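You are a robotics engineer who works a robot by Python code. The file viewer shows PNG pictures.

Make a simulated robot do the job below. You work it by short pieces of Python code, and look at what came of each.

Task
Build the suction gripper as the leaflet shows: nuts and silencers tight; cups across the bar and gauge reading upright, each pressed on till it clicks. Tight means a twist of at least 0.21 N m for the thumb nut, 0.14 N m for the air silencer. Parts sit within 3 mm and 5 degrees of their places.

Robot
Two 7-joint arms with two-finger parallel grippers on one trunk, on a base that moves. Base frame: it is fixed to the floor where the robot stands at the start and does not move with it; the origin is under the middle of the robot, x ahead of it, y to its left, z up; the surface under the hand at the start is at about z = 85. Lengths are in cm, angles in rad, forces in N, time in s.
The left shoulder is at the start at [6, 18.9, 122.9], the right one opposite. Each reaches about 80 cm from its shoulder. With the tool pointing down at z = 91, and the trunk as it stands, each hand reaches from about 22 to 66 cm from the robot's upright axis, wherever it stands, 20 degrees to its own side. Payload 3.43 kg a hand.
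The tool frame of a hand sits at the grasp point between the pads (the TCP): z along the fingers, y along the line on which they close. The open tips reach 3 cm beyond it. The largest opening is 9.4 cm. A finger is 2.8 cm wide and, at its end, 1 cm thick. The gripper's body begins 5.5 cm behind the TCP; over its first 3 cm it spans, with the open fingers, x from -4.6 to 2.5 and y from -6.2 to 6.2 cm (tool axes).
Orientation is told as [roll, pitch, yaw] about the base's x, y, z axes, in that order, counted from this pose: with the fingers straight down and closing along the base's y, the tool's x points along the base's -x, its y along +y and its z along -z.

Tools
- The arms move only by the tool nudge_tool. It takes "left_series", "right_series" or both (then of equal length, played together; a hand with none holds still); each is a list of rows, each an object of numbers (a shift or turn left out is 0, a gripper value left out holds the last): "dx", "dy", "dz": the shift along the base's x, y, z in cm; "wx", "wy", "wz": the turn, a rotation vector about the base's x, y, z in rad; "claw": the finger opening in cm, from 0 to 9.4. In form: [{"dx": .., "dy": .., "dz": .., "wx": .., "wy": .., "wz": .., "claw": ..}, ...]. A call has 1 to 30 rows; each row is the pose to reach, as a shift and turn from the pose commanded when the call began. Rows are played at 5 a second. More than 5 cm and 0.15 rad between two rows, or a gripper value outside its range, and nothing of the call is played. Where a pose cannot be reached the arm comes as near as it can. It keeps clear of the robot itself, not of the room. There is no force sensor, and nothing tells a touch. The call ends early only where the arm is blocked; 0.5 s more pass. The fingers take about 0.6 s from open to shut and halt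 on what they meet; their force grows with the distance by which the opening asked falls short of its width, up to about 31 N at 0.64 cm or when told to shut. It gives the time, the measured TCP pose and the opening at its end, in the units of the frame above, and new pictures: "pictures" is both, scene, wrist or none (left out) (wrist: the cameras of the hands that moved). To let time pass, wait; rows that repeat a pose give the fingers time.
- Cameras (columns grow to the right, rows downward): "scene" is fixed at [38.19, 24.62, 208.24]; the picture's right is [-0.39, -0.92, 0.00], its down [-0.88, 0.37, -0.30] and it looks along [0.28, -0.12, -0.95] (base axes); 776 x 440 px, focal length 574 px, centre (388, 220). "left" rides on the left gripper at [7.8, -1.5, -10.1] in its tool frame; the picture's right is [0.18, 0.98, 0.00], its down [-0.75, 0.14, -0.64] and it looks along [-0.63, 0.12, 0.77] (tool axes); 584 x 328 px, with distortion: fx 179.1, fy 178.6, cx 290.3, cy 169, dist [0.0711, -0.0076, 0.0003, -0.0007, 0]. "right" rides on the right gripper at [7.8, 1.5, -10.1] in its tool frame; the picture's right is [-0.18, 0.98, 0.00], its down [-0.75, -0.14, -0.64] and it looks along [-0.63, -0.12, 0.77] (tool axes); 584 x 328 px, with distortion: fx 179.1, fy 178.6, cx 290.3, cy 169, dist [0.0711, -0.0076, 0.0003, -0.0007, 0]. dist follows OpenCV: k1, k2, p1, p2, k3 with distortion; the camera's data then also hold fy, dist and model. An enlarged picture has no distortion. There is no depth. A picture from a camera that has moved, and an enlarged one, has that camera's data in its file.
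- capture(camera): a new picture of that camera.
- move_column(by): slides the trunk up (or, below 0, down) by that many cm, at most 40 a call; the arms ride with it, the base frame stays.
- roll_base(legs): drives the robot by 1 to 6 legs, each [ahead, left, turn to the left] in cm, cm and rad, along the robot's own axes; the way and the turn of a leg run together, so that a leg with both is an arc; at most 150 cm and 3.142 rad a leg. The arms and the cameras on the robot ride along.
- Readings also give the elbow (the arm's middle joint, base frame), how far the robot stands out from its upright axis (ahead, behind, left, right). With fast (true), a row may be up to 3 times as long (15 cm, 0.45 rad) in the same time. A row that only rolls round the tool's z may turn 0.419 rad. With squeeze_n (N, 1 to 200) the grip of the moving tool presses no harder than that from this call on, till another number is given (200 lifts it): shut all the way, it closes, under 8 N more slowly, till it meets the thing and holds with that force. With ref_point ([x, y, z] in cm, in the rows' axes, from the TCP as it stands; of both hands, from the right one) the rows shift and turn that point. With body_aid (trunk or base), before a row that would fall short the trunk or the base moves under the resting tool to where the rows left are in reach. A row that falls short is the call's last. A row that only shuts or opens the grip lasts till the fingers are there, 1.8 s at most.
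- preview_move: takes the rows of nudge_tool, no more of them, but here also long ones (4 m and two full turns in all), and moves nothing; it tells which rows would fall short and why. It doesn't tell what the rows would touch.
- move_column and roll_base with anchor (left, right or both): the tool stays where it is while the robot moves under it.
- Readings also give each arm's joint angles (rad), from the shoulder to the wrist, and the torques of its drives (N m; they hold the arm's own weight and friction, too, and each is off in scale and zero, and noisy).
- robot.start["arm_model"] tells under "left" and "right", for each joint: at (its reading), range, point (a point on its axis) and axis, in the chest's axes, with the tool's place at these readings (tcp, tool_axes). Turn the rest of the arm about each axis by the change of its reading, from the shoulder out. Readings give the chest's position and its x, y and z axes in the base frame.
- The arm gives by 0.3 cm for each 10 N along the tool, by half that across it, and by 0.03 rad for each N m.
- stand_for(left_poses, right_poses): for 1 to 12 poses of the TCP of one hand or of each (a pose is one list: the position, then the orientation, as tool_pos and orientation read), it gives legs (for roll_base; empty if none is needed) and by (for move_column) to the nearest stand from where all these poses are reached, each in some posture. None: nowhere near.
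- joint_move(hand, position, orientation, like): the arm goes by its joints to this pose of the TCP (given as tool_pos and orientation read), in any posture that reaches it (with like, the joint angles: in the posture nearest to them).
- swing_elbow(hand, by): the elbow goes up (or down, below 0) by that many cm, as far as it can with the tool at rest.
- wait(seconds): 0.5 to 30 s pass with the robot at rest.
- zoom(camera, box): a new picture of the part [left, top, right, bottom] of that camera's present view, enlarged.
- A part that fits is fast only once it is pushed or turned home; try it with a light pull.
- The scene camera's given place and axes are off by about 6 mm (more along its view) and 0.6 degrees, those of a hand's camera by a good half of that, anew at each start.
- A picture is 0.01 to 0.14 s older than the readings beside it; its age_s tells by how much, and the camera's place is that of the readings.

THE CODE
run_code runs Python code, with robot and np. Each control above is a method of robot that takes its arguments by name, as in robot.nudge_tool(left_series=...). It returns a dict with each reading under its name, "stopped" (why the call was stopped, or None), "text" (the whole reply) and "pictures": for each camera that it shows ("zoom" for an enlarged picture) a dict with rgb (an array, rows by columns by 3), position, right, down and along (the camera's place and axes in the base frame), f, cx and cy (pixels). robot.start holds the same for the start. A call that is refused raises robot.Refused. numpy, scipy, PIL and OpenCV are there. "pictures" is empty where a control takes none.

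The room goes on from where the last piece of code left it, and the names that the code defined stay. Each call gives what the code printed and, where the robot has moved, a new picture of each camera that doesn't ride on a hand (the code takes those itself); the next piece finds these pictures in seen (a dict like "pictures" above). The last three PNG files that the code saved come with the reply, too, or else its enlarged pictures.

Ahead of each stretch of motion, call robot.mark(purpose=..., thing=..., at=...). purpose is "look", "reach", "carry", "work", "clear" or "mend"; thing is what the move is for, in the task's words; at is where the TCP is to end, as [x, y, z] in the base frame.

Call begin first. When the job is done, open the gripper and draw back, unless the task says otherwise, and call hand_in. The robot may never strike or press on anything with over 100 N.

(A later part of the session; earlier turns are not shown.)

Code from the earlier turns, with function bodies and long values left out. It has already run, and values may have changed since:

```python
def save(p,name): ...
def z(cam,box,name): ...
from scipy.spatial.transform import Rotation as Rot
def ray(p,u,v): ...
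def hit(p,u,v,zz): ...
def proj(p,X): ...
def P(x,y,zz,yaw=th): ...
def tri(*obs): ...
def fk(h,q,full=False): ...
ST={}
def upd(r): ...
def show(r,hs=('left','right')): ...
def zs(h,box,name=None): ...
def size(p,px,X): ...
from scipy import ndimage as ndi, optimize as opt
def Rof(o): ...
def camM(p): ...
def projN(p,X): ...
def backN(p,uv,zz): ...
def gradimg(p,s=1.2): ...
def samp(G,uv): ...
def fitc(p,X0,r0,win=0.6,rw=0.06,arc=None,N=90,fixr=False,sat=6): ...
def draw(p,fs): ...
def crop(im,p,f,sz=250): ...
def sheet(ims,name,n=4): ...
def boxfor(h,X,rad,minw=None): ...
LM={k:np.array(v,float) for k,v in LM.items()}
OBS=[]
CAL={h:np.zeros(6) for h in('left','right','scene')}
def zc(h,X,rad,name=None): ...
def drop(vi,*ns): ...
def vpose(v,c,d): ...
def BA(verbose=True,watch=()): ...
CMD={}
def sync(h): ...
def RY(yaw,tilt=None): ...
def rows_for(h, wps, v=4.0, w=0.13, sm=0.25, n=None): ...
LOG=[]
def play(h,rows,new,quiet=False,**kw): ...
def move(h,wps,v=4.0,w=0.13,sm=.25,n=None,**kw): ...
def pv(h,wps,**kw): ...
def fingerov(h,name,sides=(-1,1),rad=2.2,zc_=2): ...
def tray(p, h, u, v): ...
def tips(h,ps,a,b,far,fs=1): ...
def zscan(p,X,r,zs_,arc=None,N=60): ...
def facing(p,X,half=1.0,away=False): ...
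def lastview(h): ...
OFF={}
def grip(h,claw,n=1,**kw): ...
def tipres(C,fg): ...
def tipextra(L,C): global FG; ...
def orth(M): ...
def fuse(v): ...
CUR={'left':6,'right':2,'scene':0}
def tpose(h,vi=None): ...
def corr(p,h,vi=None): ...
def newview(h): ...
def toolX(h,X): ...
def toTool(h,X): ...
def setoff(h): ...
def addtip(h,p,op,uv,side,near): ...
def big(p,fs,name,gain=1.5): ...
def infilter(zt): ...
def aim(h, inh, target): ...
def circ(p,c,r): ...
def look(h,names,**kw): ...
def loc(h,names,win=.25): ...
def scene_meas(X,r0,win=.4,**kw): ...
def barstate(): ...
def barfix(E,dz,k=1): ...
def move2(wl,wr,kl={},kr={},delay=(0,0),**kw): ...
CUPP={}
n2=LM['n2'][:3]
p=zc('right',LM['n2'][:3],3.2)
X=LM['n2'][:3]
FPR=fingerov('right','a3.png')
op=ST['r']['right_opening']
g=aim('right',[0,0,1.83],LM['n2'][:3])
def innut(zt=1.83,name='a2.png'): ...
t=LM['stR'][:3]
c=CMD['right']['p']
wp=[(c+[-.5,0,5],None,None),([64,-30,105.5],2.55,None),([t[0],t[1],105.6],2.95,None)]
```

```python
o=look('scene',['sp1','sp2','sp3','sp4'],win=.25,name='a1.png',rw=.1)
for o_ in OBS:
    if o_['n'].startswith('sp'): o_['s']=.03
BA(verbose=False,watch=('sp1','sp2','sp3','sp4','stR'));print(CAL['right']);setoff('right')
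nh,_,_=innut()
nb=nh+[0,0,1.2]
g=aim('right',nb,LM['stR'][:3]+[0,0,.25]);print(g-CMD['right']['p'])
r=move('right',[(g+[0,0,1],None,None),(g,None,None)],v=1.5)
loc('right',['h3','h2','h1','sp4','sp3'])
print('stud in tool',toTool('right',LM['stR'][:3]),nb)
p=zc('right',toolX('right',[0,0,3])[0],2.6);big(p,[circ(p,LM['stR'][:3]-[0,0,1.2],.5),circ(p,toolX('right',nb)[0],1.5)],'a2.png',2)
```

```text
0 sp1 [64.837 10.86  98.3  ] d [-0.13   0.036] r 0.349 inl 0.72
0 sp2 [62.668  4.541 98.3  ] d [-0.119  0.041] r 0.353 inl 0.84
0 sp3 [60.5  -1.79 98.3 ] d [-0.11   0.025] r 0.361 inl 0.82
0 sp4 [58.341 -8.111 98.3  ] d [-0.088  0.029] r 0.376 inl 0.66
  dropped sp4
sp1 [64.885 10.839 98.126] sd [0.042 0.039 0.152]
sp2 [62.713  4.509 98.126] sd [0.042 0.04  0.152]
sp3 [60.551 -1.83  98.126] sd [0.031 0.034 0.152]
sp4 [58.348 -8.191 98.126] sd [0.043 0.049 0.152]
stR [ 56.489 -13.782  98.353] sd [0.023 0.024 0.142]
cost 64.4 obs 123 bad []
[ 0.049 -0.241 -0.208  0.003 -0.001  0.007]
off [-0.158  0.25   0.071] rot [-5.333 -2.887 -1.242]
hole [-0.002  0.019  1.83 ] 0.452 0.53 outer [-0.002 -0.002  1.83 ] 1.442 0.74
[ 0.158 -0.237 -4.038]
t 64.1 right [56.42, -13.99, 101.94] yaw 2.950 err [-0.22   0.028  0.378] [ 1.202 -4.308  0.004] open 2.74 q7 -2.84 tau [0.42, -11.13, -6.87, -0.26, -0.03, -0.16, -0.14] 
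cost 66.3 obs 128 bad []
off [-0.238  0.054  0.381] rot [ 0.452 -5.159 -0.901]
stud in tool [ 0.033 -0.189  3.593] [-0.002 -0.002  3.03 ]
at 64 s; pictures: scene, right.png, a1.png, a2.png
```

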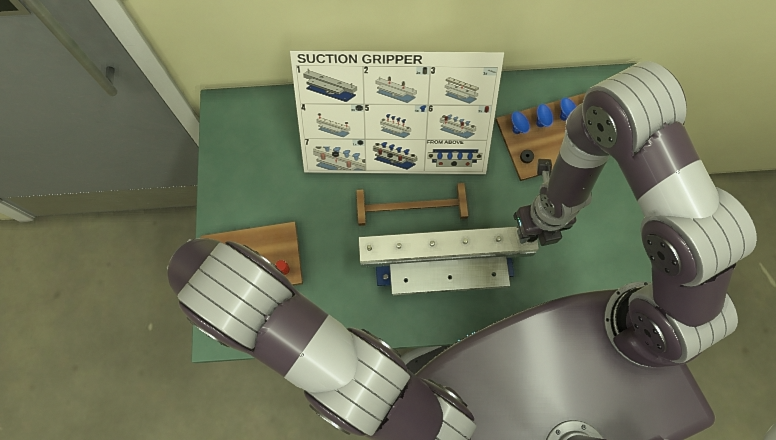

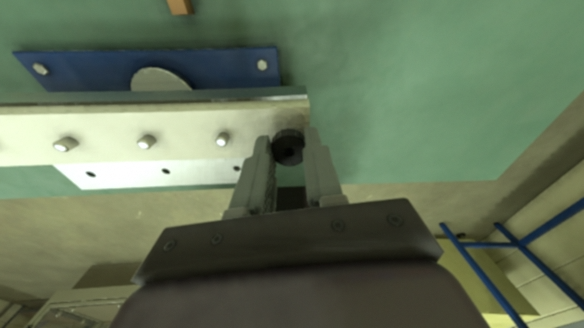

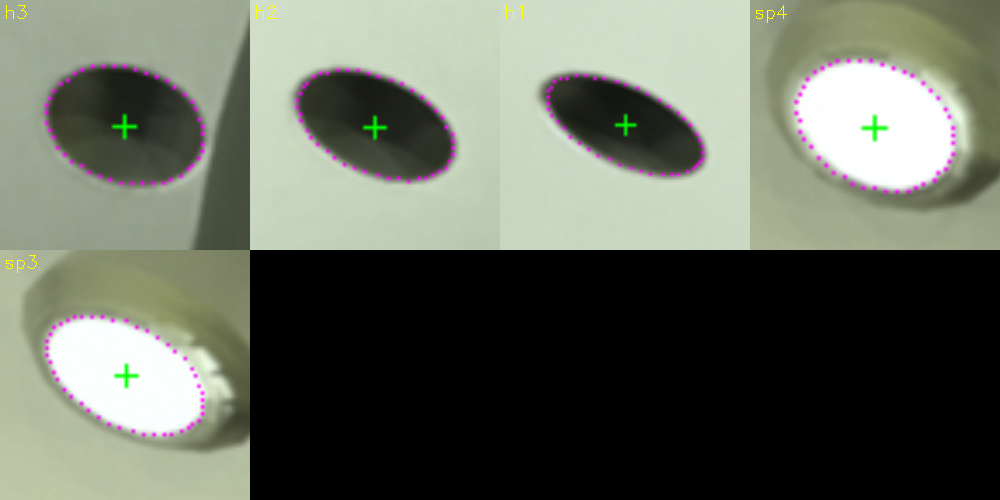

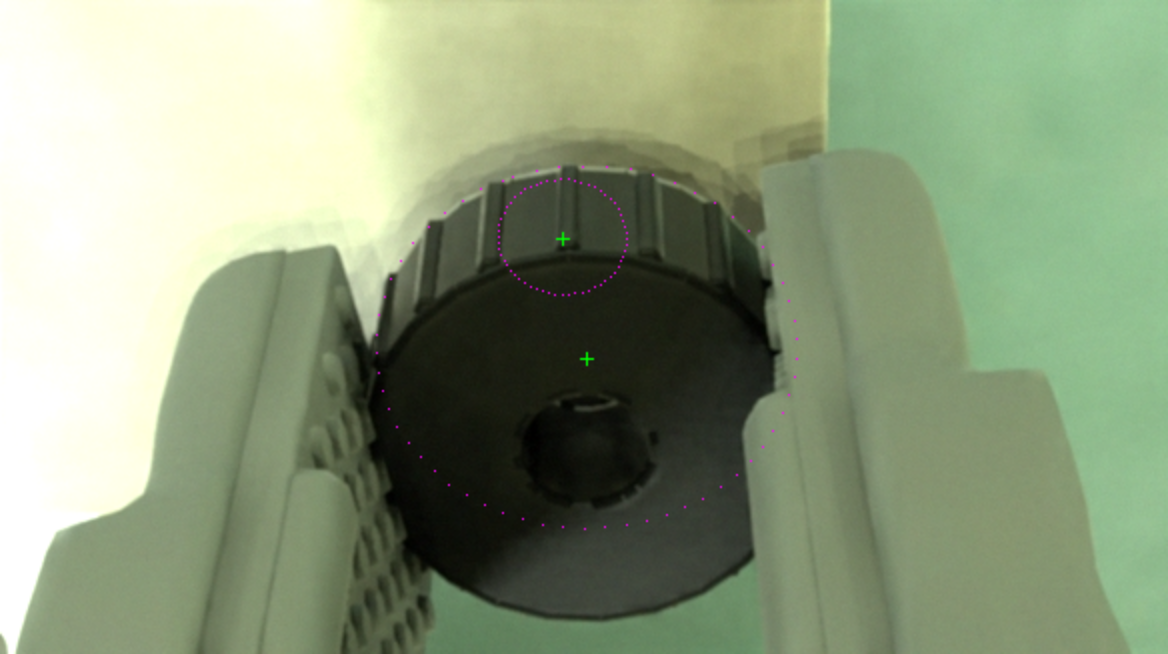

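```python
print(ST['r']['right_joint angles'],LOG[-2][3]['right_joint angles'])
g=aim('right',nb,LM['stR'][:3]+[0,0,.2]);print(g-CMD['right']['p'])
r=move('right',[(g,None,None)],n=3)
loc('right',['h3','h2','h1','sp4','sp3'])
print('stud in tool',toTool('right',LM['stR'][:3]),nb,r['right_joint angles'])
```

```text
[-0.103, 0.524, 0.532, 2.227, -0.009, -0.147, -2.84] [-0.127, 0.415, 0.447, 2.321, 0.094, -0.045, -2.92]
[ 0.074  0.178 -0.362]
t 65.0 right [56.45, -13.78, 101.31] yaw 2.950 err [-0.264  0.06   0.11 ] [ 2.183 -4.498  0.006] open 2.74 q7 -2.826 tau [0.17, -13.14, -7.53, -0.16, -0.17, -0.08, -0.03] 
cost 67.5 obs 133 bad []
off [-0.188  0.087  0.121] rot [ 2.402 -4.766 -1.667]
stud in tool [-0.042  0.044  2.972] [-0.002 -0.002  3.03 ] [-0.11, 0.543, 0.539, 2.211, -0.014, -0.157, -2.826]
at 65 s; pictures: scene, right.png, a1.png
```

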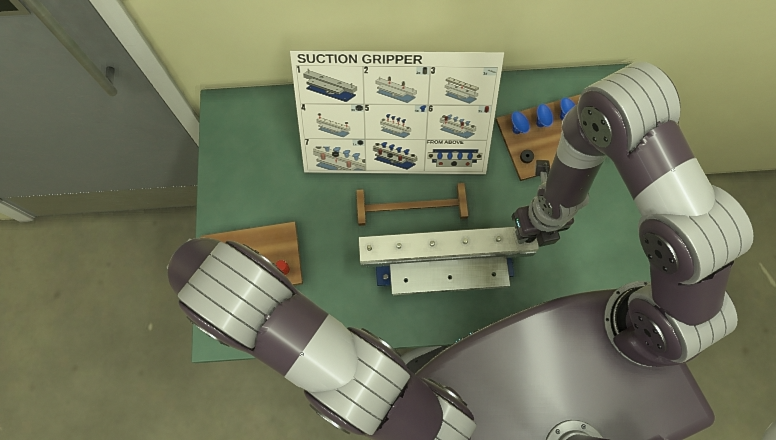

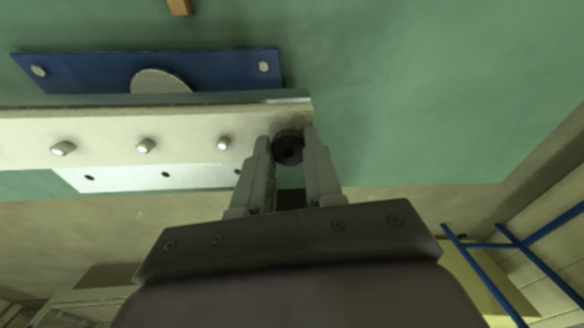

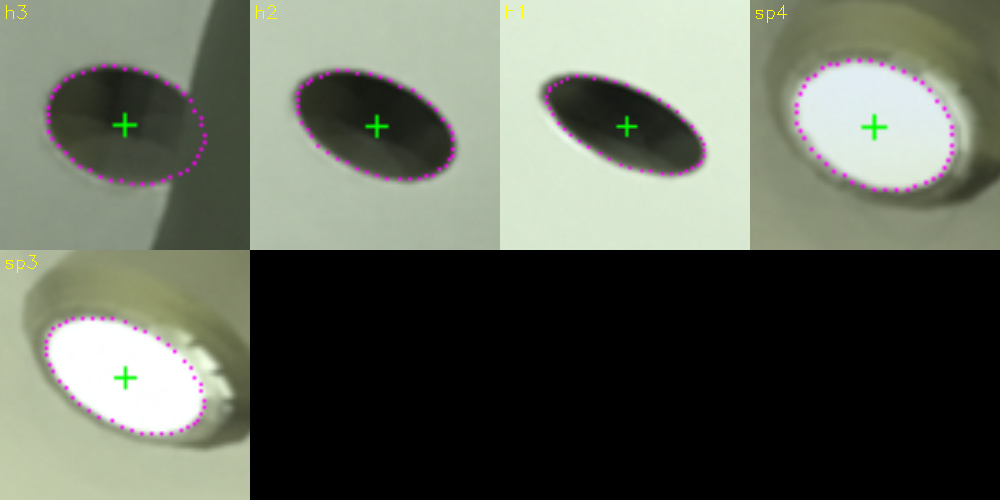

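```python
robot.mark(purpose='work',thing='thumb nut',at=[56.5,-13.8,100.2])
c=CMD['right']['p']
r=move('right',[(c+[0.0,0,-.5],None,None)],n=4)
loc('right',['h2','h1','sp4','sp3'])
print('stud in tool',toTool('right',LM['stR'][:3]),nb,r['right_joint angles'])
o=innut()
```

```text
t 65.8 right [56.57, -13.89, 101.14] yaw 2.950 err [-0.144 -0.05   0.44 ] [-0.38  -1.964  1.   ] open 2.71 q7 -2.843 tau [0.17, -12.16, -8.18, -1.63, -0.25, -0.7, 0.02] 
cost 69.1 obs 137 bad []
off [-0.208  0.024  0.47 ] rot [-0.79  -2.822 -0.157]
stud in tool [-0.026 -0.031  2.823] [-0.002 -0.002  3.03 ] [-0.113, 0.55, 0.541, 2.203, 0.003, -0.157, -2.843]
hole [ 0.016 -0.005  1.83 ] 0.455 0.59 outer [0.058 0.013 1.83 ] 1.482 0.58
at 66 s; pictures: scene, a1.png, right.png, a2.png
```

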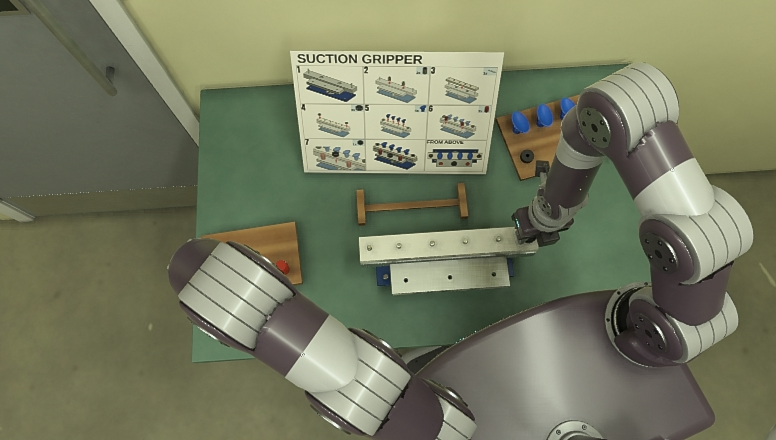

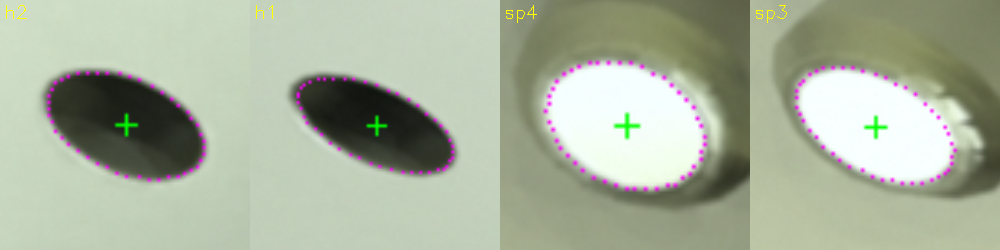

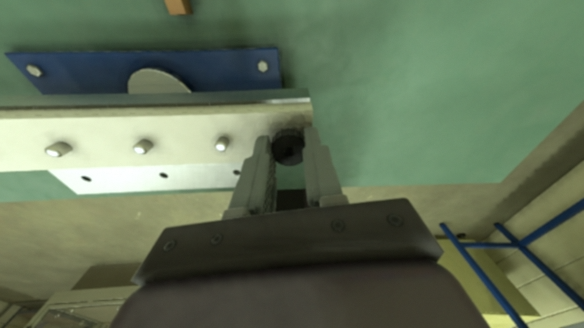

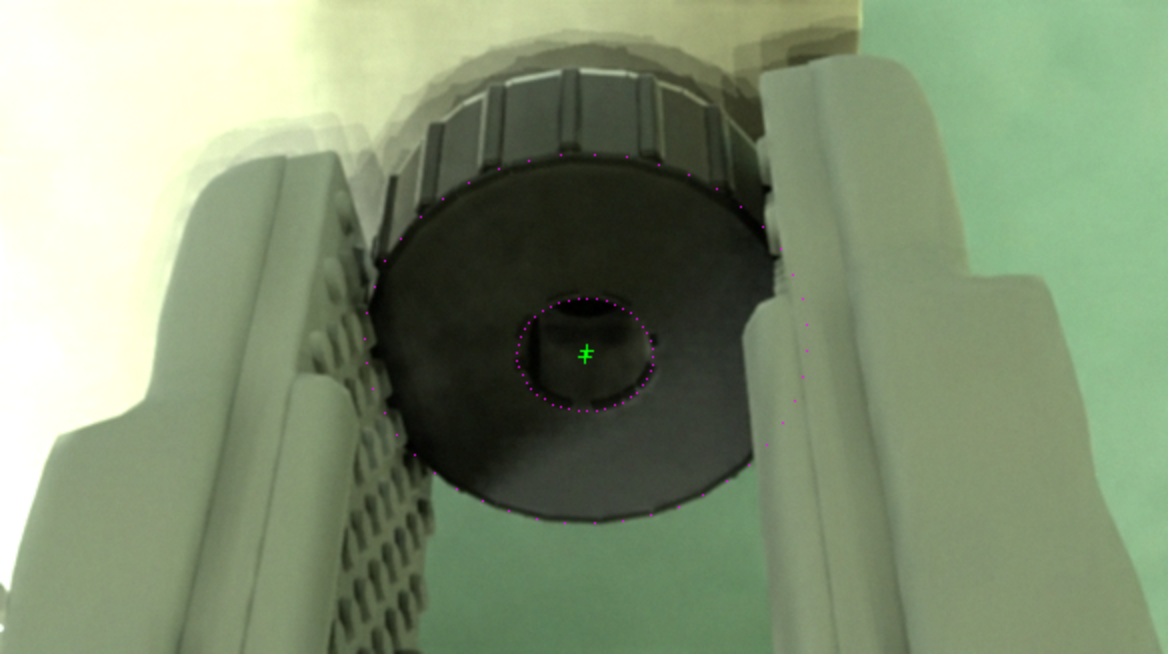

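```python
def turnrows(h,dyaw,dp=(0,0,0),claw=None,w=0.40,slow_end=False):
    c=CMD[h];A=abs(dyaw);n=int(np.ceil(A/w))+1
    s=np.ones(n);s[0]=.5;s[-1]=.5;s=np.cumsum(s)/s.sum()
    cl=c['claw'] if claw is None else claw
    rows=[dict(dx=float(dp[0]*k),dy=float(dp[1]*k),dz=float(dp[2]*k),wz=float(dyaw*k),claw=float(cl)) for k in s]
    new=dict(c,p=c['p']+np.array(dp,float),yaw=c['yaw']+dyaw,R=Rot.from_rotvec([0,0,dyaw]).as_matrix()@c['R'],claw=cl)
    return rows,new
def turn(h,dyaw,dp=(0,0,0),claw=None,w=.40,**kw):
    rows,new=turnrows(h,dyaw,dp,claw,w);return play(h,rows,new,**kw)
rows,new=turnrows('right',-2.95);print(robot.preview_move(right_series=rows)['text'])
r=turn('right',-2.95,w=.3)
loc('right',['h3','sp4','sp3','n1'])
print('stud in tool',toTool('right',LM['stR'][:3]),nb,r['right_joint angles'])
o=innut()
```

```text
every row is in reach
t 68.6 right [56.48, -13.77, 101.16] yaw 0.000 err [-0.234  0.07   0.46 ] [-7.007  6.993  2.024] open 2.71 q7 0.077 tau [0.11, -11.92, -7.63, -1.34, -0.13, -1.01, -0.11] 
cost 74.6 obs 141 bad []
off [-0.261  0.08   0.386] rot [-7.133  7.244  0.465]
stud in tool [-0.061 -0.009  2.738] [-0.002 -0.002  3.03 ] [-0.117, 0.532, 0.574, 2.175, 0.037, -0.134, 0.077]
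hole [ 0.022 -0.009  1.83 ] 0.432 0.59 outer [ 0.013 -0.002  1.83 ] 1.449 0.51
at 69 s; pictures: scene, a1.png, right.png, a2.png
```

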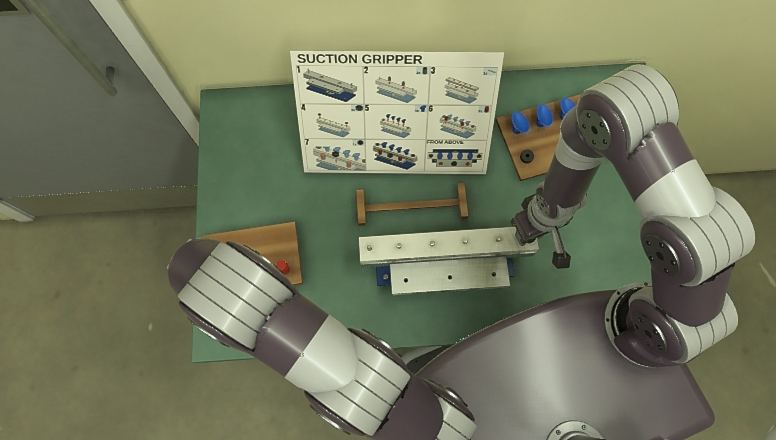

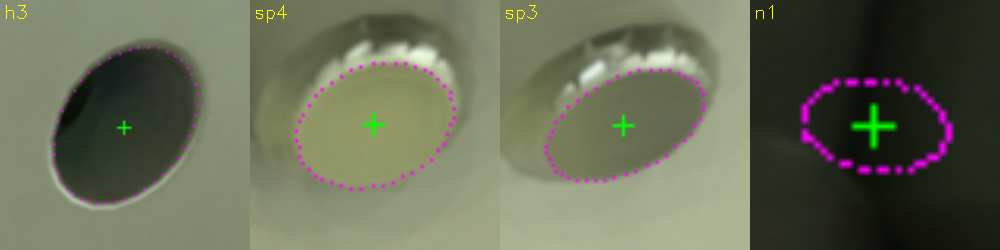

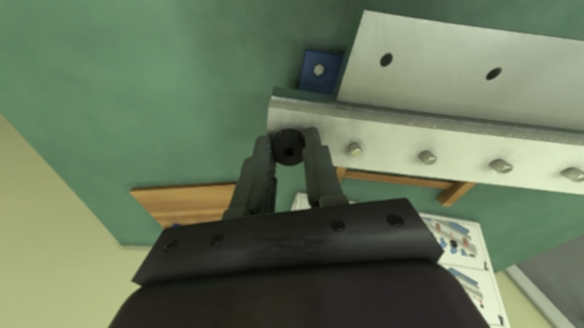

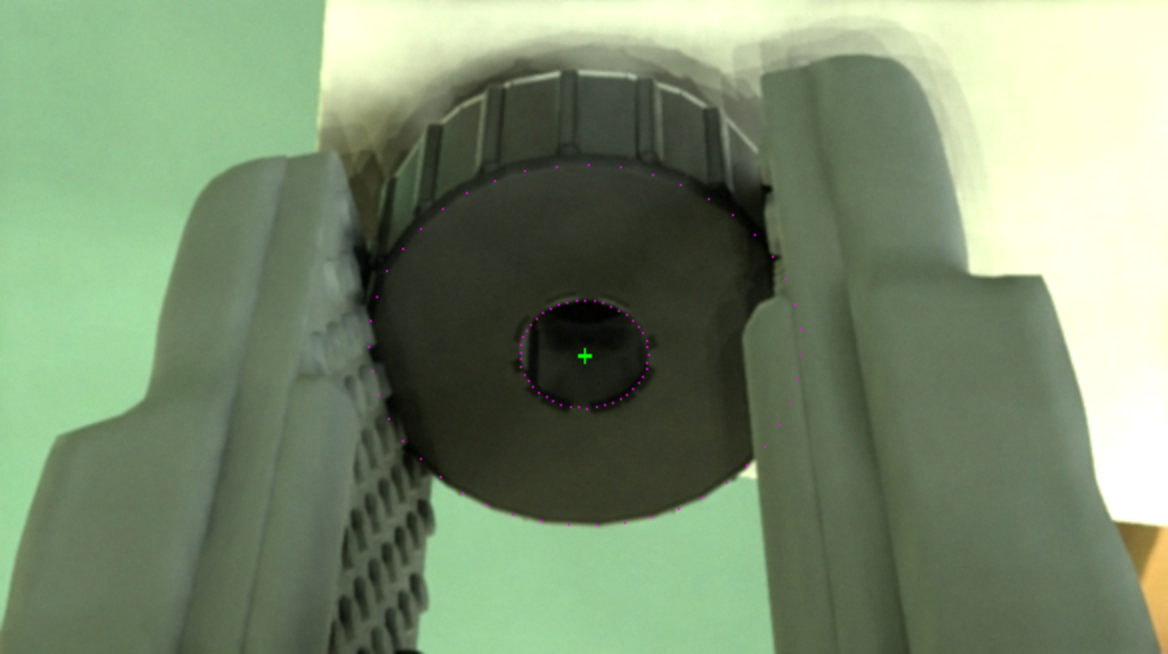

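```python
drop(CUR['right'],'n1')
r=turn('right',-2.7,w=.38)
loc('right',['h3','h2','sp4','sp3','sp2'])
print('stud in tool',toTool('right',LM['stR'][:3]),nb,r['right_joint angles'])
o=innut()
```

```text
t 70.7 right [56.3, -13.85, 101.02] yaw -2.700 err [-0.414 -0.01   0.32 ] [-0.772  6.277  4.994] open 2.71 q7 2.803 tau [0.2, -12.29, -7.67, -1.37, -0.25, -0.87, 0.09] 
cost 77.3 obs 144 bad []
off [-0.209  0.093  0.287] rot [-2.395  6.947  5.889]
stud in tool [-0.014  0.025  2.631] [-0.002 -0.002  3.03 ] [-0.113, 0.501, 0.625, 2.143, 0.003, -0.12, 2.803]
hole [0.008 0.015 1.83 ] 0.410 0.68 outer [-0.027 -0.006  1.83 ] 1.455 0.68
at 71 s; pictures: scene, a1.png, right.png, a2.png
```

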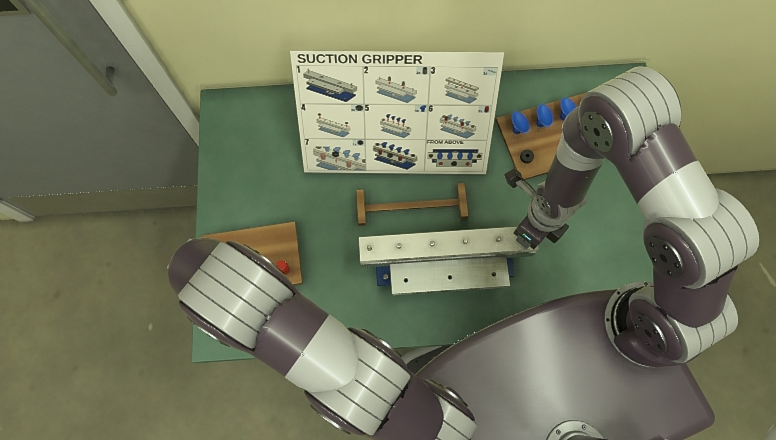

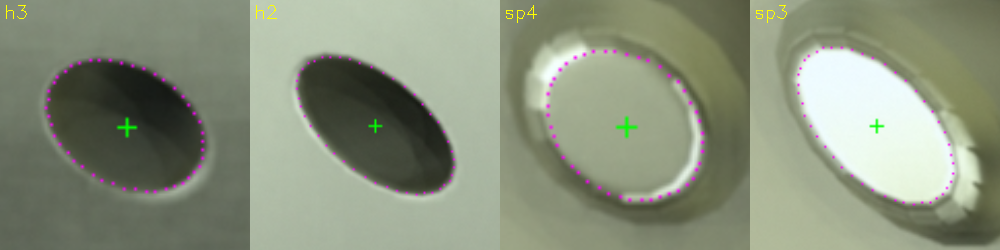

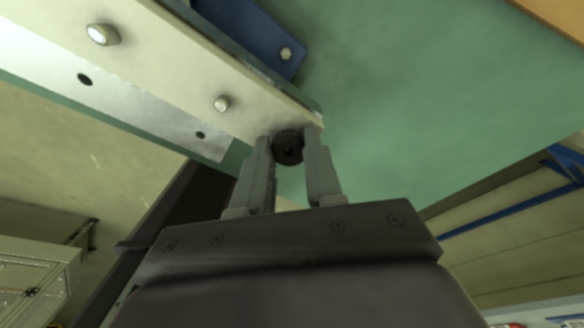

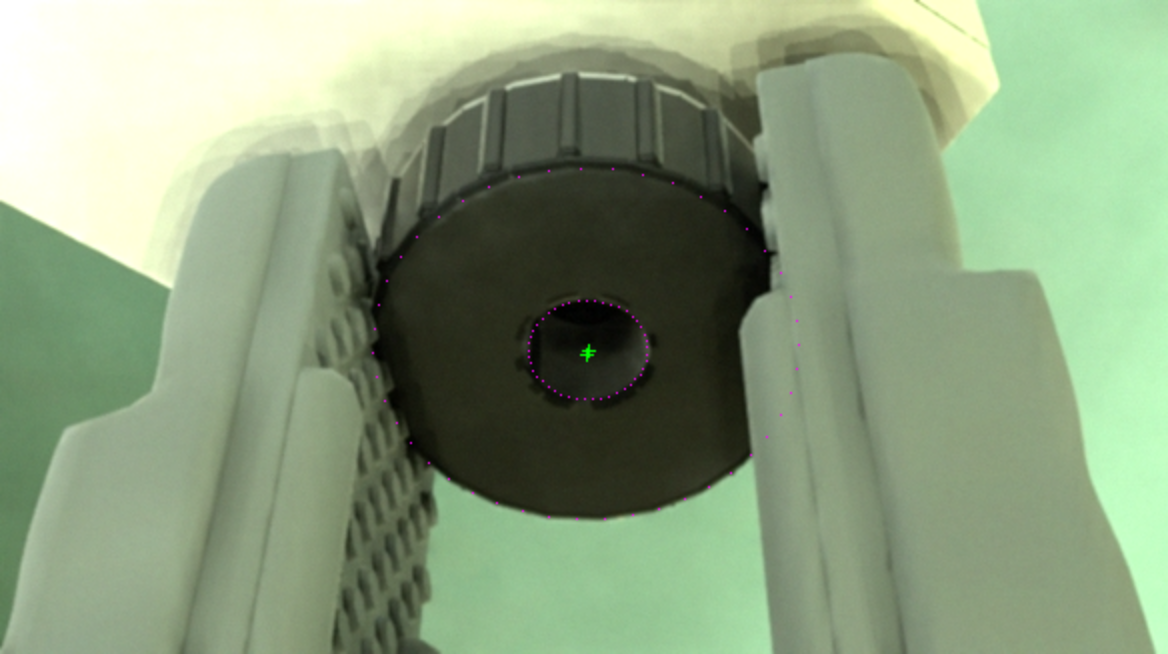

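```python
def back(h,dyaw,dp,claw,**kw):
    rows,new=turnrows(h,dyaw,dp,claw,.41)
    rows=[dict(claw=float(claw))]+rows
    return play(h,rows,new,**kw)
def stroke(h,dyaw,dz,sq=15,w=.40,**kw):
    rows,new=turnrows(h,dyaw,(0,0,dz),0,w)
    if CMD[h]['claw']>0: rows=[dict(claw=0.)]+rows
    return play(h,rows,new,squeeze_n=sq,**kw)
def nutstate(st,names):
    loc('right',names);s=toTool('right',LM[st][:3]);nh,rr,p=innut()
    print('stud in tool',s);return s,nh
def nutz(st):
    # height of the nut's top, taking it to sit on the stud's axis
    newview('right');X=LM[st][:3].copy();X[2]=toolX('right',[0,0,1.83])[0][2];p=zc('right',X,2.4)
    f=fitc(p,X,1.45,win=.35,fixr=True);o=p['position'];d=f['c']-o
    k=((LM[st][:2]-o[:2])@d[:2])/(d[:2]@d[:2]);Y=o+k*d
    print('nut top z %.2f, to go %.2f, in tool'%(Y[2],Y[2]-1.2-ZBAR),toTool('right',Y),'inl %.2f'%f['inl']);big(p,[f],'a2.png',2);return Y[2]
ZBAR=LM['pL'][2]+2.0;print(ZBAR)
for k in range(2):
    back('right',5.65,(0,0,.17) if k==0 else (0,0,0),4.0)
    stroke('right',-5.65,-.18)
    loc('right',['h3','h2','sp4','sp3','sp2']);print(toTool('right',LM['stR'][:3]));nutz('stR')
```

```text
97.14080318577767
t 74.5 right [56.51, -13.64, 101.16] yaw 2.950 err [-0.204  0.2    0.29 ] [6.459 1.812 2.991] open 4.02 q7 -2.801 tau [0.91, -13.17, -7.5, 0.0, -0.1, 0.04, 0.01] 
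t 78.9 right [56.53, -13.67, 100.96] yaw -2.700 err [-0.184  0.17   0.27 ] [-0.279  7.611 -0.01 ] open 2.72 q7 2.827 tau [-0.01, -14.32, -10.18, -2.39, -0.22, -1.51, -0.07] 
cost 79.6 obs 148 bad []
off [-0.198  0.084  0.232] rot [ 0.243  8.268 -0.486]
[-0.018  0.016  2.566]
nut top z 99.05, to go 0.71, in tool [-0.019 -0.007  1.874] inl 0.60
t 83.0 right [56.47, -13.81, 100.89] yaw 2.950 err [-0.244  0.03   0.2  ] [ 5.892 -1.131  4.   ] open 4.01 q7 -2.812 tau [1.02, -12.63, -7.96, -0.12, -0.14, 0.09, -0.05] 
t 87.5 right [56.43, -13.76, 100.74] yaw -2.700 err [-0.284  0.08   0.23 ] [ 0.625  8.038 -0.014] open 2.72 q7 2.822 tau [-0.18, -14.75, -10.3, -2.44, -0.19, -1.43, -0.02] 
cost 81.5 obs 152 bad []
off [-0.278  0.038  0.188] rot [ 0.575  7.73  -1.509]
[0.074 0.006 2.344]
nut top z 98.93, to go 0.59, in tool [ 0.072 -0.004  1.769] inl 0.43
at 87 s; pictures: scene, a1.png, right.png, a2.png
```

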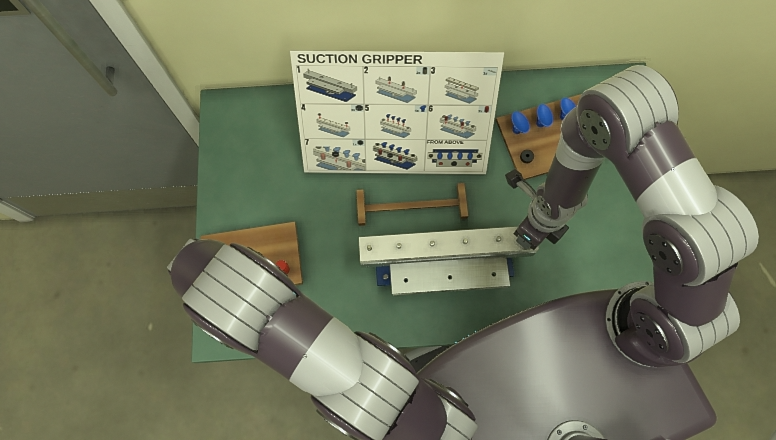

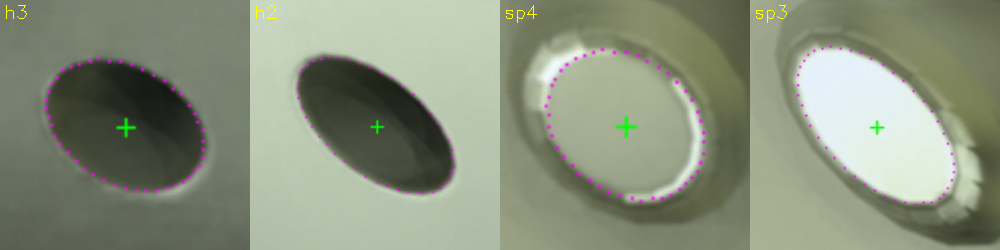

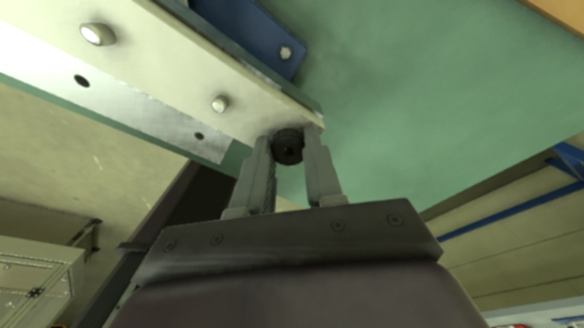

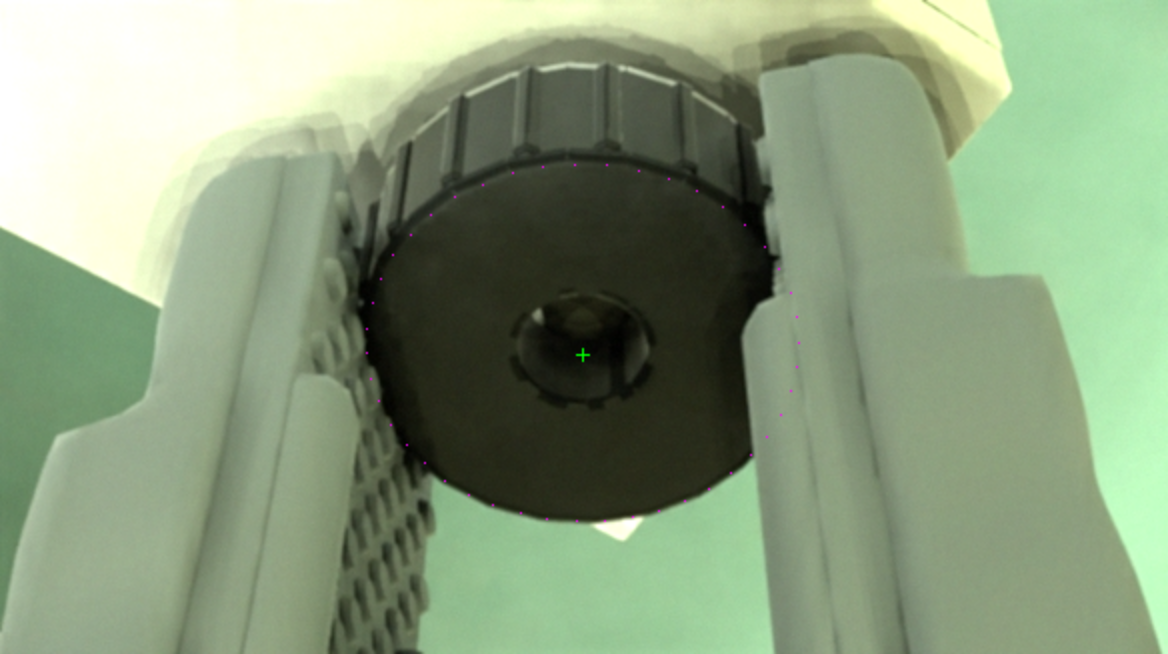

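```python
def nutz(st):
    newview('right');X=LM[st][:3].copy();X[2]=toolX('right',[0,0,1.83])[0][2];p=zc('right',X,2.4)
    f1=fitc(p,X,1.475,win=.3,fixr=True,arc=facing(p,X,.75,True),N=50)
    f2=fitc(p,X-[0,0,1.15],1.5,win=.2,fixr=True,arc=facing(p,X,.8),N=50)
    zs_=[]
    for f,k_ in((f1,0),(f2,1.15)):
        o=p['position'];d=f['c']-o;k=((LM[st][:2]-o[:2])@d[:2])/(d[:2]@d[:2]);zs_.append((o+k*d)[2]+k_)
    print('nut top z',np.array(zs_),'to go %.2f'%(np.mean(zs_)-1.2-ZBAR),'tool z of top %.2f'%(tpose('right')[0][2]-np.mean(zs_)),'inl %.2f %.2f'%(f1['inl'],f2['inl']));big(p,[f1,f2],'a2.png',2);return np.mean(zs_)
nutz('stR')
for k in range(2):
    back('right',5.65,(-.04,0,0) if k==0 else (0,0,0),4.0)
    stroke('right',-5.65,-.14)
    loc('right',['h3','h2','sp4','sp3','sp2']);print(toTool('right',LM['stR'][:3]));nutz('stR')
```

```text
nut top z [98.9   98.888] to go 0.55 tool z of top 1.80 inl 1.00 0.60
t 91.4 right [56.62, -13.64, 100.65] yaw 2.950 err [-0.054  0.2    0.14 ] [-3.177  4.681  5.008] open 4.03 q7 -2.848 tau [-0.38, -13.67, -8.23, 0.48, -0.09, -0.05, -0.05] 
t 96.0 right [56.45, -13.8, 100.52] yaw -2.700 err [-0.224  0.04   0.15 ] [-2.135  4.521 -1.   ] open 2.71 q7 2.805 tau [-0.62, -15.14, -9.33, -1.36, -0.28, -0.69, -0.03] 
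cost 83.9 obs 156 bad []
off [-0.268  0.038  0.159] rot [-1.928  4.771 -0.329]
[0.099 0.012 2.179]
nut top z [98.819 98.817] to go 0.48 tool z of top 1.71 inl 0.98 0.74
t 100.0 right [56.56, -13.68, 100.71] yaw 2.950 err [-0.114  0.16   0.34 ] [2.531 2.568 2.997] open 4.02 q7 -2.808 tau [0.14, -13.35, -7.89, -0.1, -0.03, 0.01, 0.01] 
t 104.5 right [56.53, -13.69, 100.38] yaw -2.700 err [-0.144  0.15   0.15 ] [-0.903 -0.431  7.   ] open 2.9 q7 2.81 tau [0.23, -12.28, -7.18, 0.9, 0.02, 0.7, 0.05] 
cost 85.9 obs 160 bad []
off [-0.027  0.158  0.132] rot [-1.343  0.051  4.634]
[-0.182  0.01   2.013]
nut top z [98.794 98.712] to go 0.41 tool z of top 1.61 inl 0.96 0.48
at 105 s; pictures: scene, a1.png, right.png, a2.png
```

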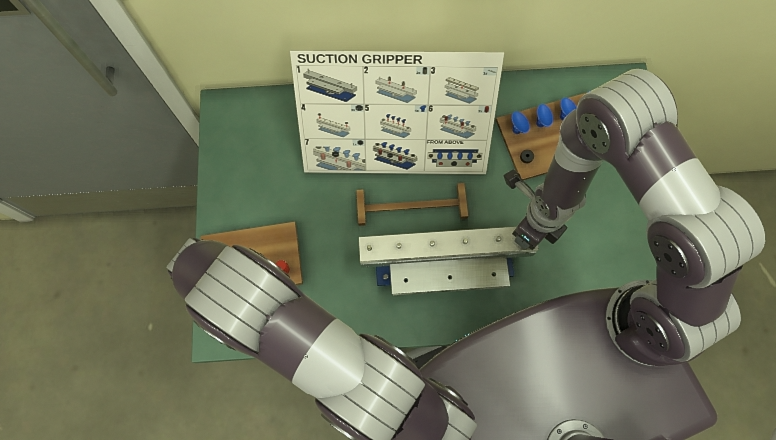

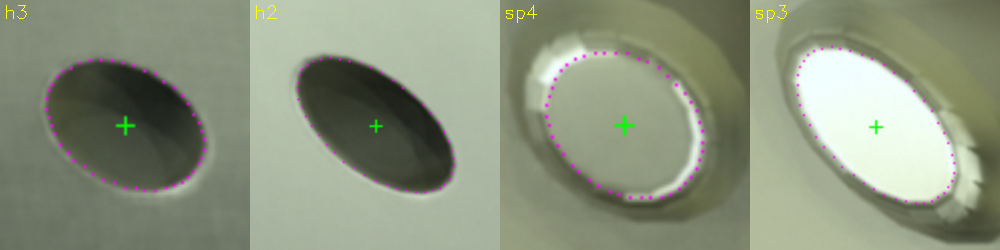

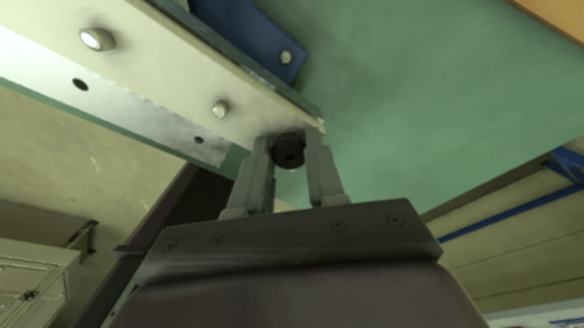

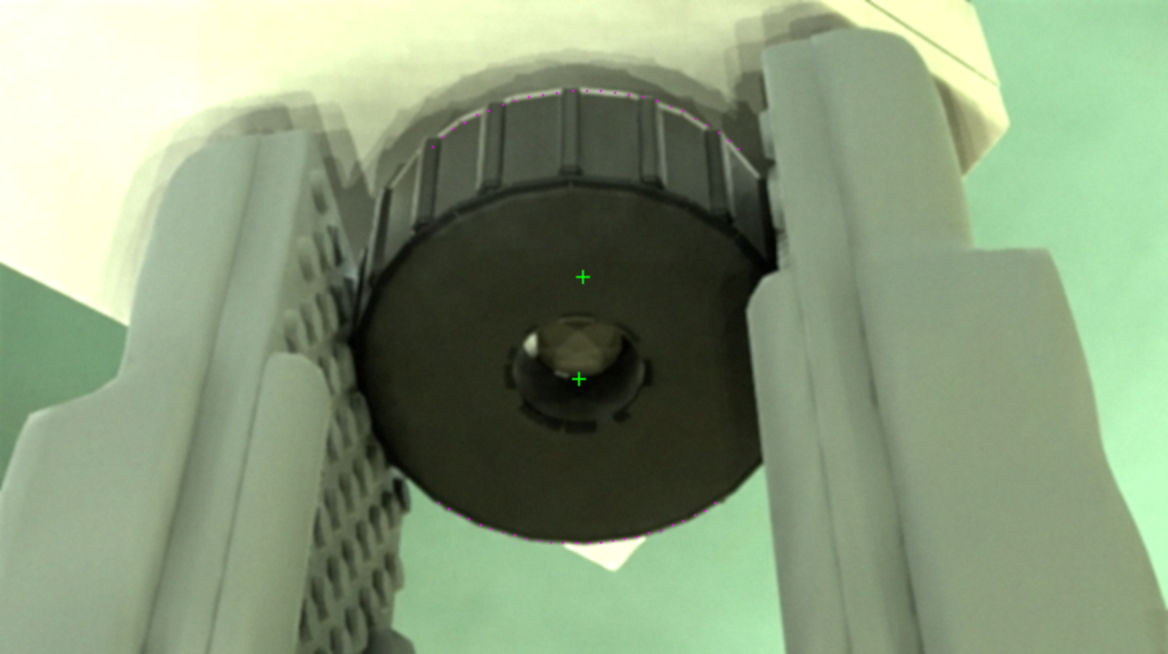

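```python
for k in range(2):
    back('right',5.65,(-.04,-.03,.15) if k==0 else (0,0,0),4.0)
    stroke('right',-5.65,-.11)
    loc('right',['h3','h2','sp4','sp3','sp2']);print(toTool('right',LM['stR'][:3]));nutz('stR')
```

```text
t 108.4 right [56.5, -13.83, 100.48] yaw 2.950 err [-0.134  0.04   0.1  ] [ 6.081 -0.137  7.997] open 4.0 q7 -2.81 tau [0.06, -13.75, -8.13, 0.47, -0.09, -0.14, -0.09] 
t 113.0 right [56.56, -13.63, 100.45] yaw -2.700 err [-0.074  0.24   0.18 ] [-1.279  2.713 -2.   ] open 2.89 q7 2.808 tau [-0.15, -11.17, -6.27, 1.02, -0.05, 0.73, 0.26] 
cost 86.8 obs 164 bad []
off [0.02  0.19  0.164] rot [-1.432  1.307 -2.606]
[-0.188  0.011  2.084]
nut top z [98.758 98.742] to go 0.41 tool z of top 1.68 inl 0.98 0.76
t 116.9 right [56.42, -13.67, 100.47] yaw 2.950 err [-0.214  0.2    0.2  ] [6.457 1.819 4.991] open 4.01 q7 -2.806 tau [1.17, -13.3, -7.46, 0.27, -0.07, -0.14, -0.03] 
t 122.1 right [56.62, -13.69, 100.33] yaw -2.700 err [-0.014  0.18   0.17 ] [ 0.85 -1.81 -5.  ] open 2.91 q7 2.334 tau [0.74, -9.86, -6.37, 0.7, -0.01, 1.13, 0.05] 
cost 87.9 obs 168 bad []
off [0.038 0.199 0.166] rot [ 0.422 -1.818 -5.656]
[-0.215  0.011  1.975]
nut top z [98.787 98.733] to go 0.42 tool z of top 1.57 inl 0.96 0.78
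at 122 s; pictures: scene, a1.png, right.png, a2.png
```

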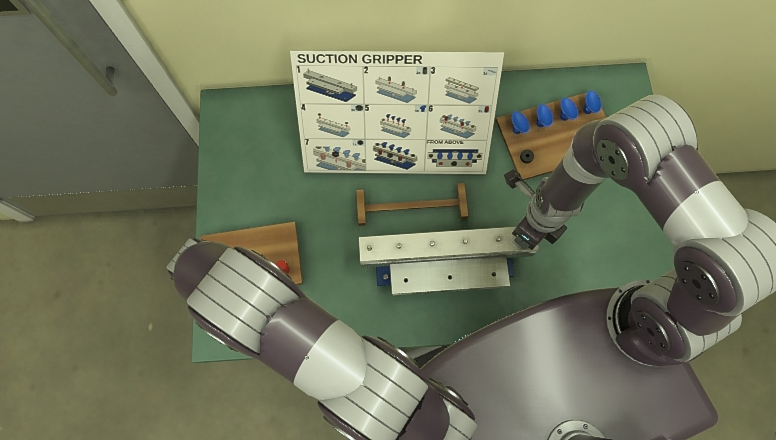

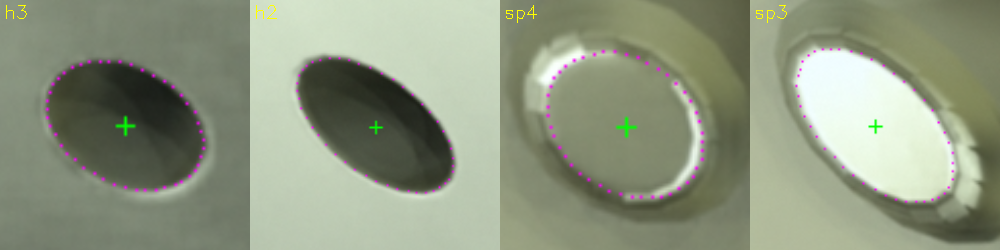

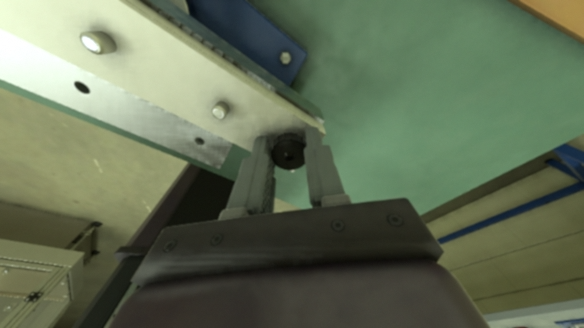

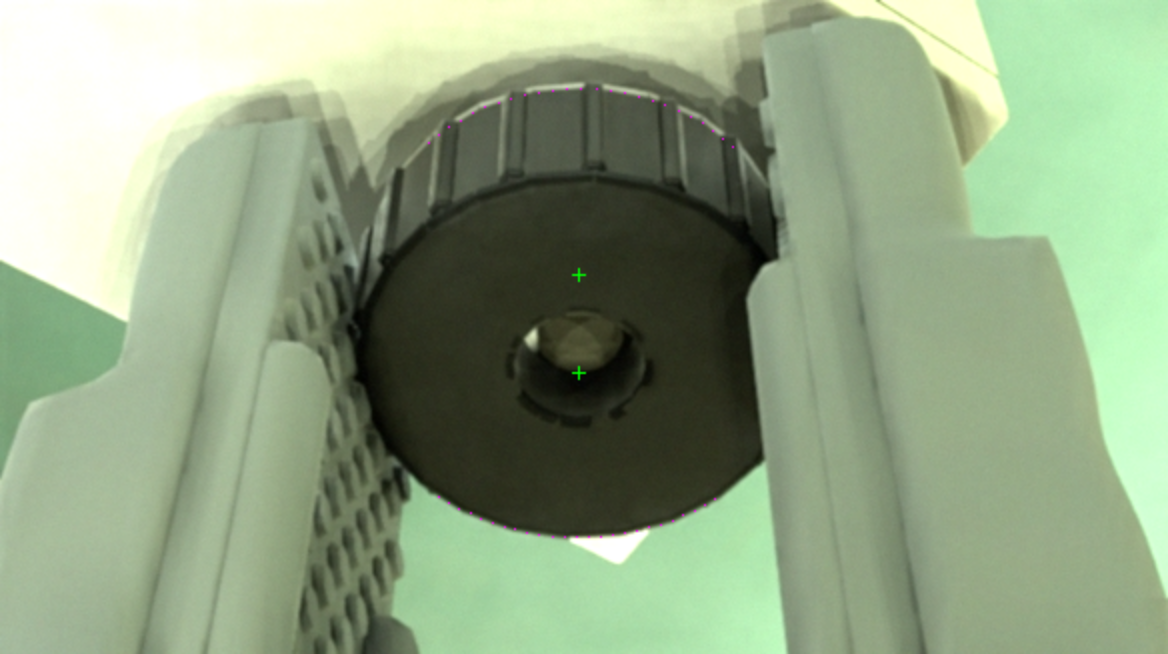

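```python
def ribs(h,X,r=1.52,dz=.6,half=1.0):
    # brightness round the knob's side against world angle
    p=zc(h,X,2.4);a0=np.mean(facing(p,X));a=a0+np.linspace(-half,half,400);im=np.asarray(p['rgb'],float)
    pr=np.mean([samp(im,projN(p,np.c_[X[0]+r*np.cos(a),X[1]+r*np.sin(a),0*a+X[2]-d])).mean(1) for d in np.linspace(dz-.25,dz+.25,7)],0)
    pr=ndi.gaussian_filter1d(pr,2)-ndi.gaussian_filter1d(pr,25)
    pk=[a[i] for i in range(12,388) if pr[i]==pr[i-12:i+12].min() and pr[i]<-.5*pr.std()]
    return np.array(pk),p
Xn=np.r_[LM['stR'][:2],98.75]
a,p0=ribs('right',Xn);print(a)
ims=[p0['rgb']]
r=turn('right',-.12,squeeze_n=24,w=.06)
for k in range(3): r=upd(robot.wait(seconds=.5));print(r['right_joint torques'],r['right_orientation'],r['right_opening'])
loc('right',['h3','h2','sp4','sp3']);a,p=ribs('right',Xn);print(a);ims.append(p['rgb'])
sheet([np.clip(i*2.,0,255).astype(np.uint8) for i in ims],'a2.png',2)
```

```text
[-0.437 -0.106  0.23   0.491  0.831]
t 123.0 right [56.53, -13.81, 100.42] yaw -2.820 err [-0.104  0.06   0.26 ] [-1.274  3.792  5.   ] open 2.88 q7 2.384 tau [0.77, -11.1, -7.36, 0.12, 0.06, 0.35, 0.23] 
[1.0, -11.03, -8.17, -0.72, -0.06, 0.66, -0.02] [-0.001, -0.004, -2.817] 2.88
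[0.36, -10.55, -8.8, 0.02, -0.03, -0.18, -0.03] [-0.002, -0.003, -2.82] 2.88
[0.75, -10.65, -8.14, -0.93, -0.13, 0.55, -0.11] [-0.002, -0.003, -2.82] 2.88
cost 90.9 obs 172 bad []
off [-0.04   0.136  0.16 ] rot [-0.101  3.908 -0.367]
[-0.806 -0.445 -0.109  0.147  0.227  0.487  0.823]
at 124 s; pictures: scene, right.png, a1.png, a2.png
```

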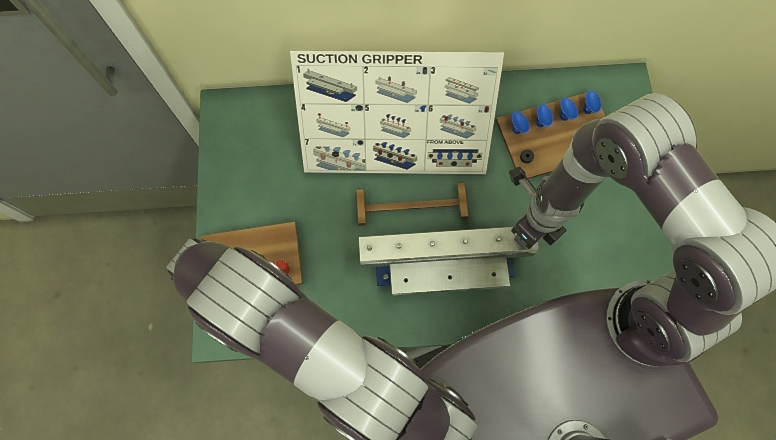

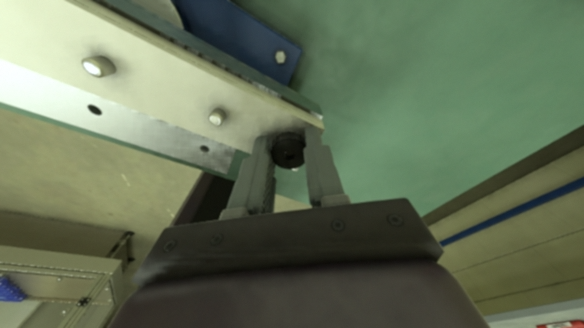

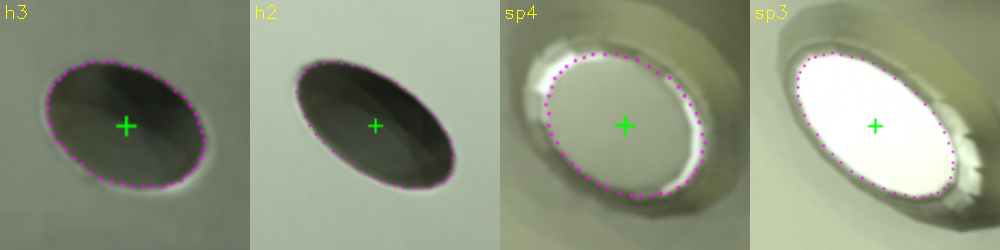

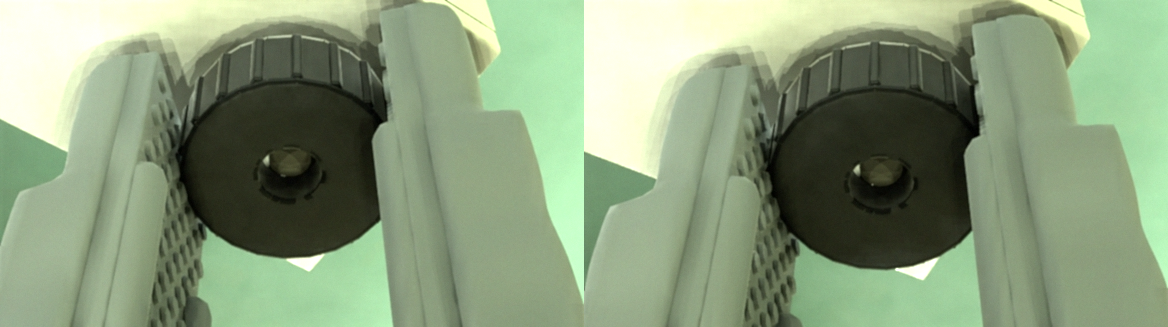

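```python
robot.mark(purpose='clear',thing='thumb nut',at=[56.6,-13.9,103.5])
c=CMD['right']['p'];n1=LM['n1'][:3]
r=move('right',[(c+[0,0,.1],None,4.4),(c+[0,0,3.2],-2.3,5.0)],v=1.5,w=.3,sm=.1)
robot.mark(purpose='reach',thing='thumb nut',at=[float(n1[0]),float(n1[1]),89.9])
g=n1-[-.1,.15,.1]
r=move('right',[([63,-19,104],-0.8,5.5),([g[0]-1,g[1]+.5,100],1.2,None),([g[0],g[1],92.7],1.9,None)],w=.33)
o=look('right',['n1'],win=.4,name='a1.png')
BA(verbose=False,watch=('n1',));setoff('right');print(toTool('right',LM['n1'][:3]),r['right_joint angles'])
Xn=np.r_[LM['stR'][:2],98.0];p=zc('right',Xn,2.5)
if p: big(p,[circ(p,np.r_[Xn[:2],98.75],1.5),circ(p,np.r_[Xn[:2],ZBAR],1.5)],'a2.png',1.2)
p=zc('scene',Xn,2.5,'a3.png');newview('right')
```

```text
Traceback (most recent call last):
  File "code58", line 4, in <module>
    r=move('right',[(c+[0,0,.1],None,4.4),(c+[0,0,3.2],-2.3,5.0)],v=1.5,w=.3,sm=.1)
  File "code17", line 36, in move
    rows,new=rows_for(h,wps,v,w,sm,n);return play(h,rows,new,**kw)
                                             ~~~~^^^^^^^^^^^^^^^^^
  File "code17", line 29, in play
    r=upd(robot.nudge_tool(**{h+'_series':rows},**kw));CMD[h]=new
          ~~~~~~~~~~~~~~~~^^^^^^^^^^^^^^^^^^^^^^^^^^^
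Refused: row 2 steps farther than a row can; nothing moved
at 124 s; pictures: scene
```

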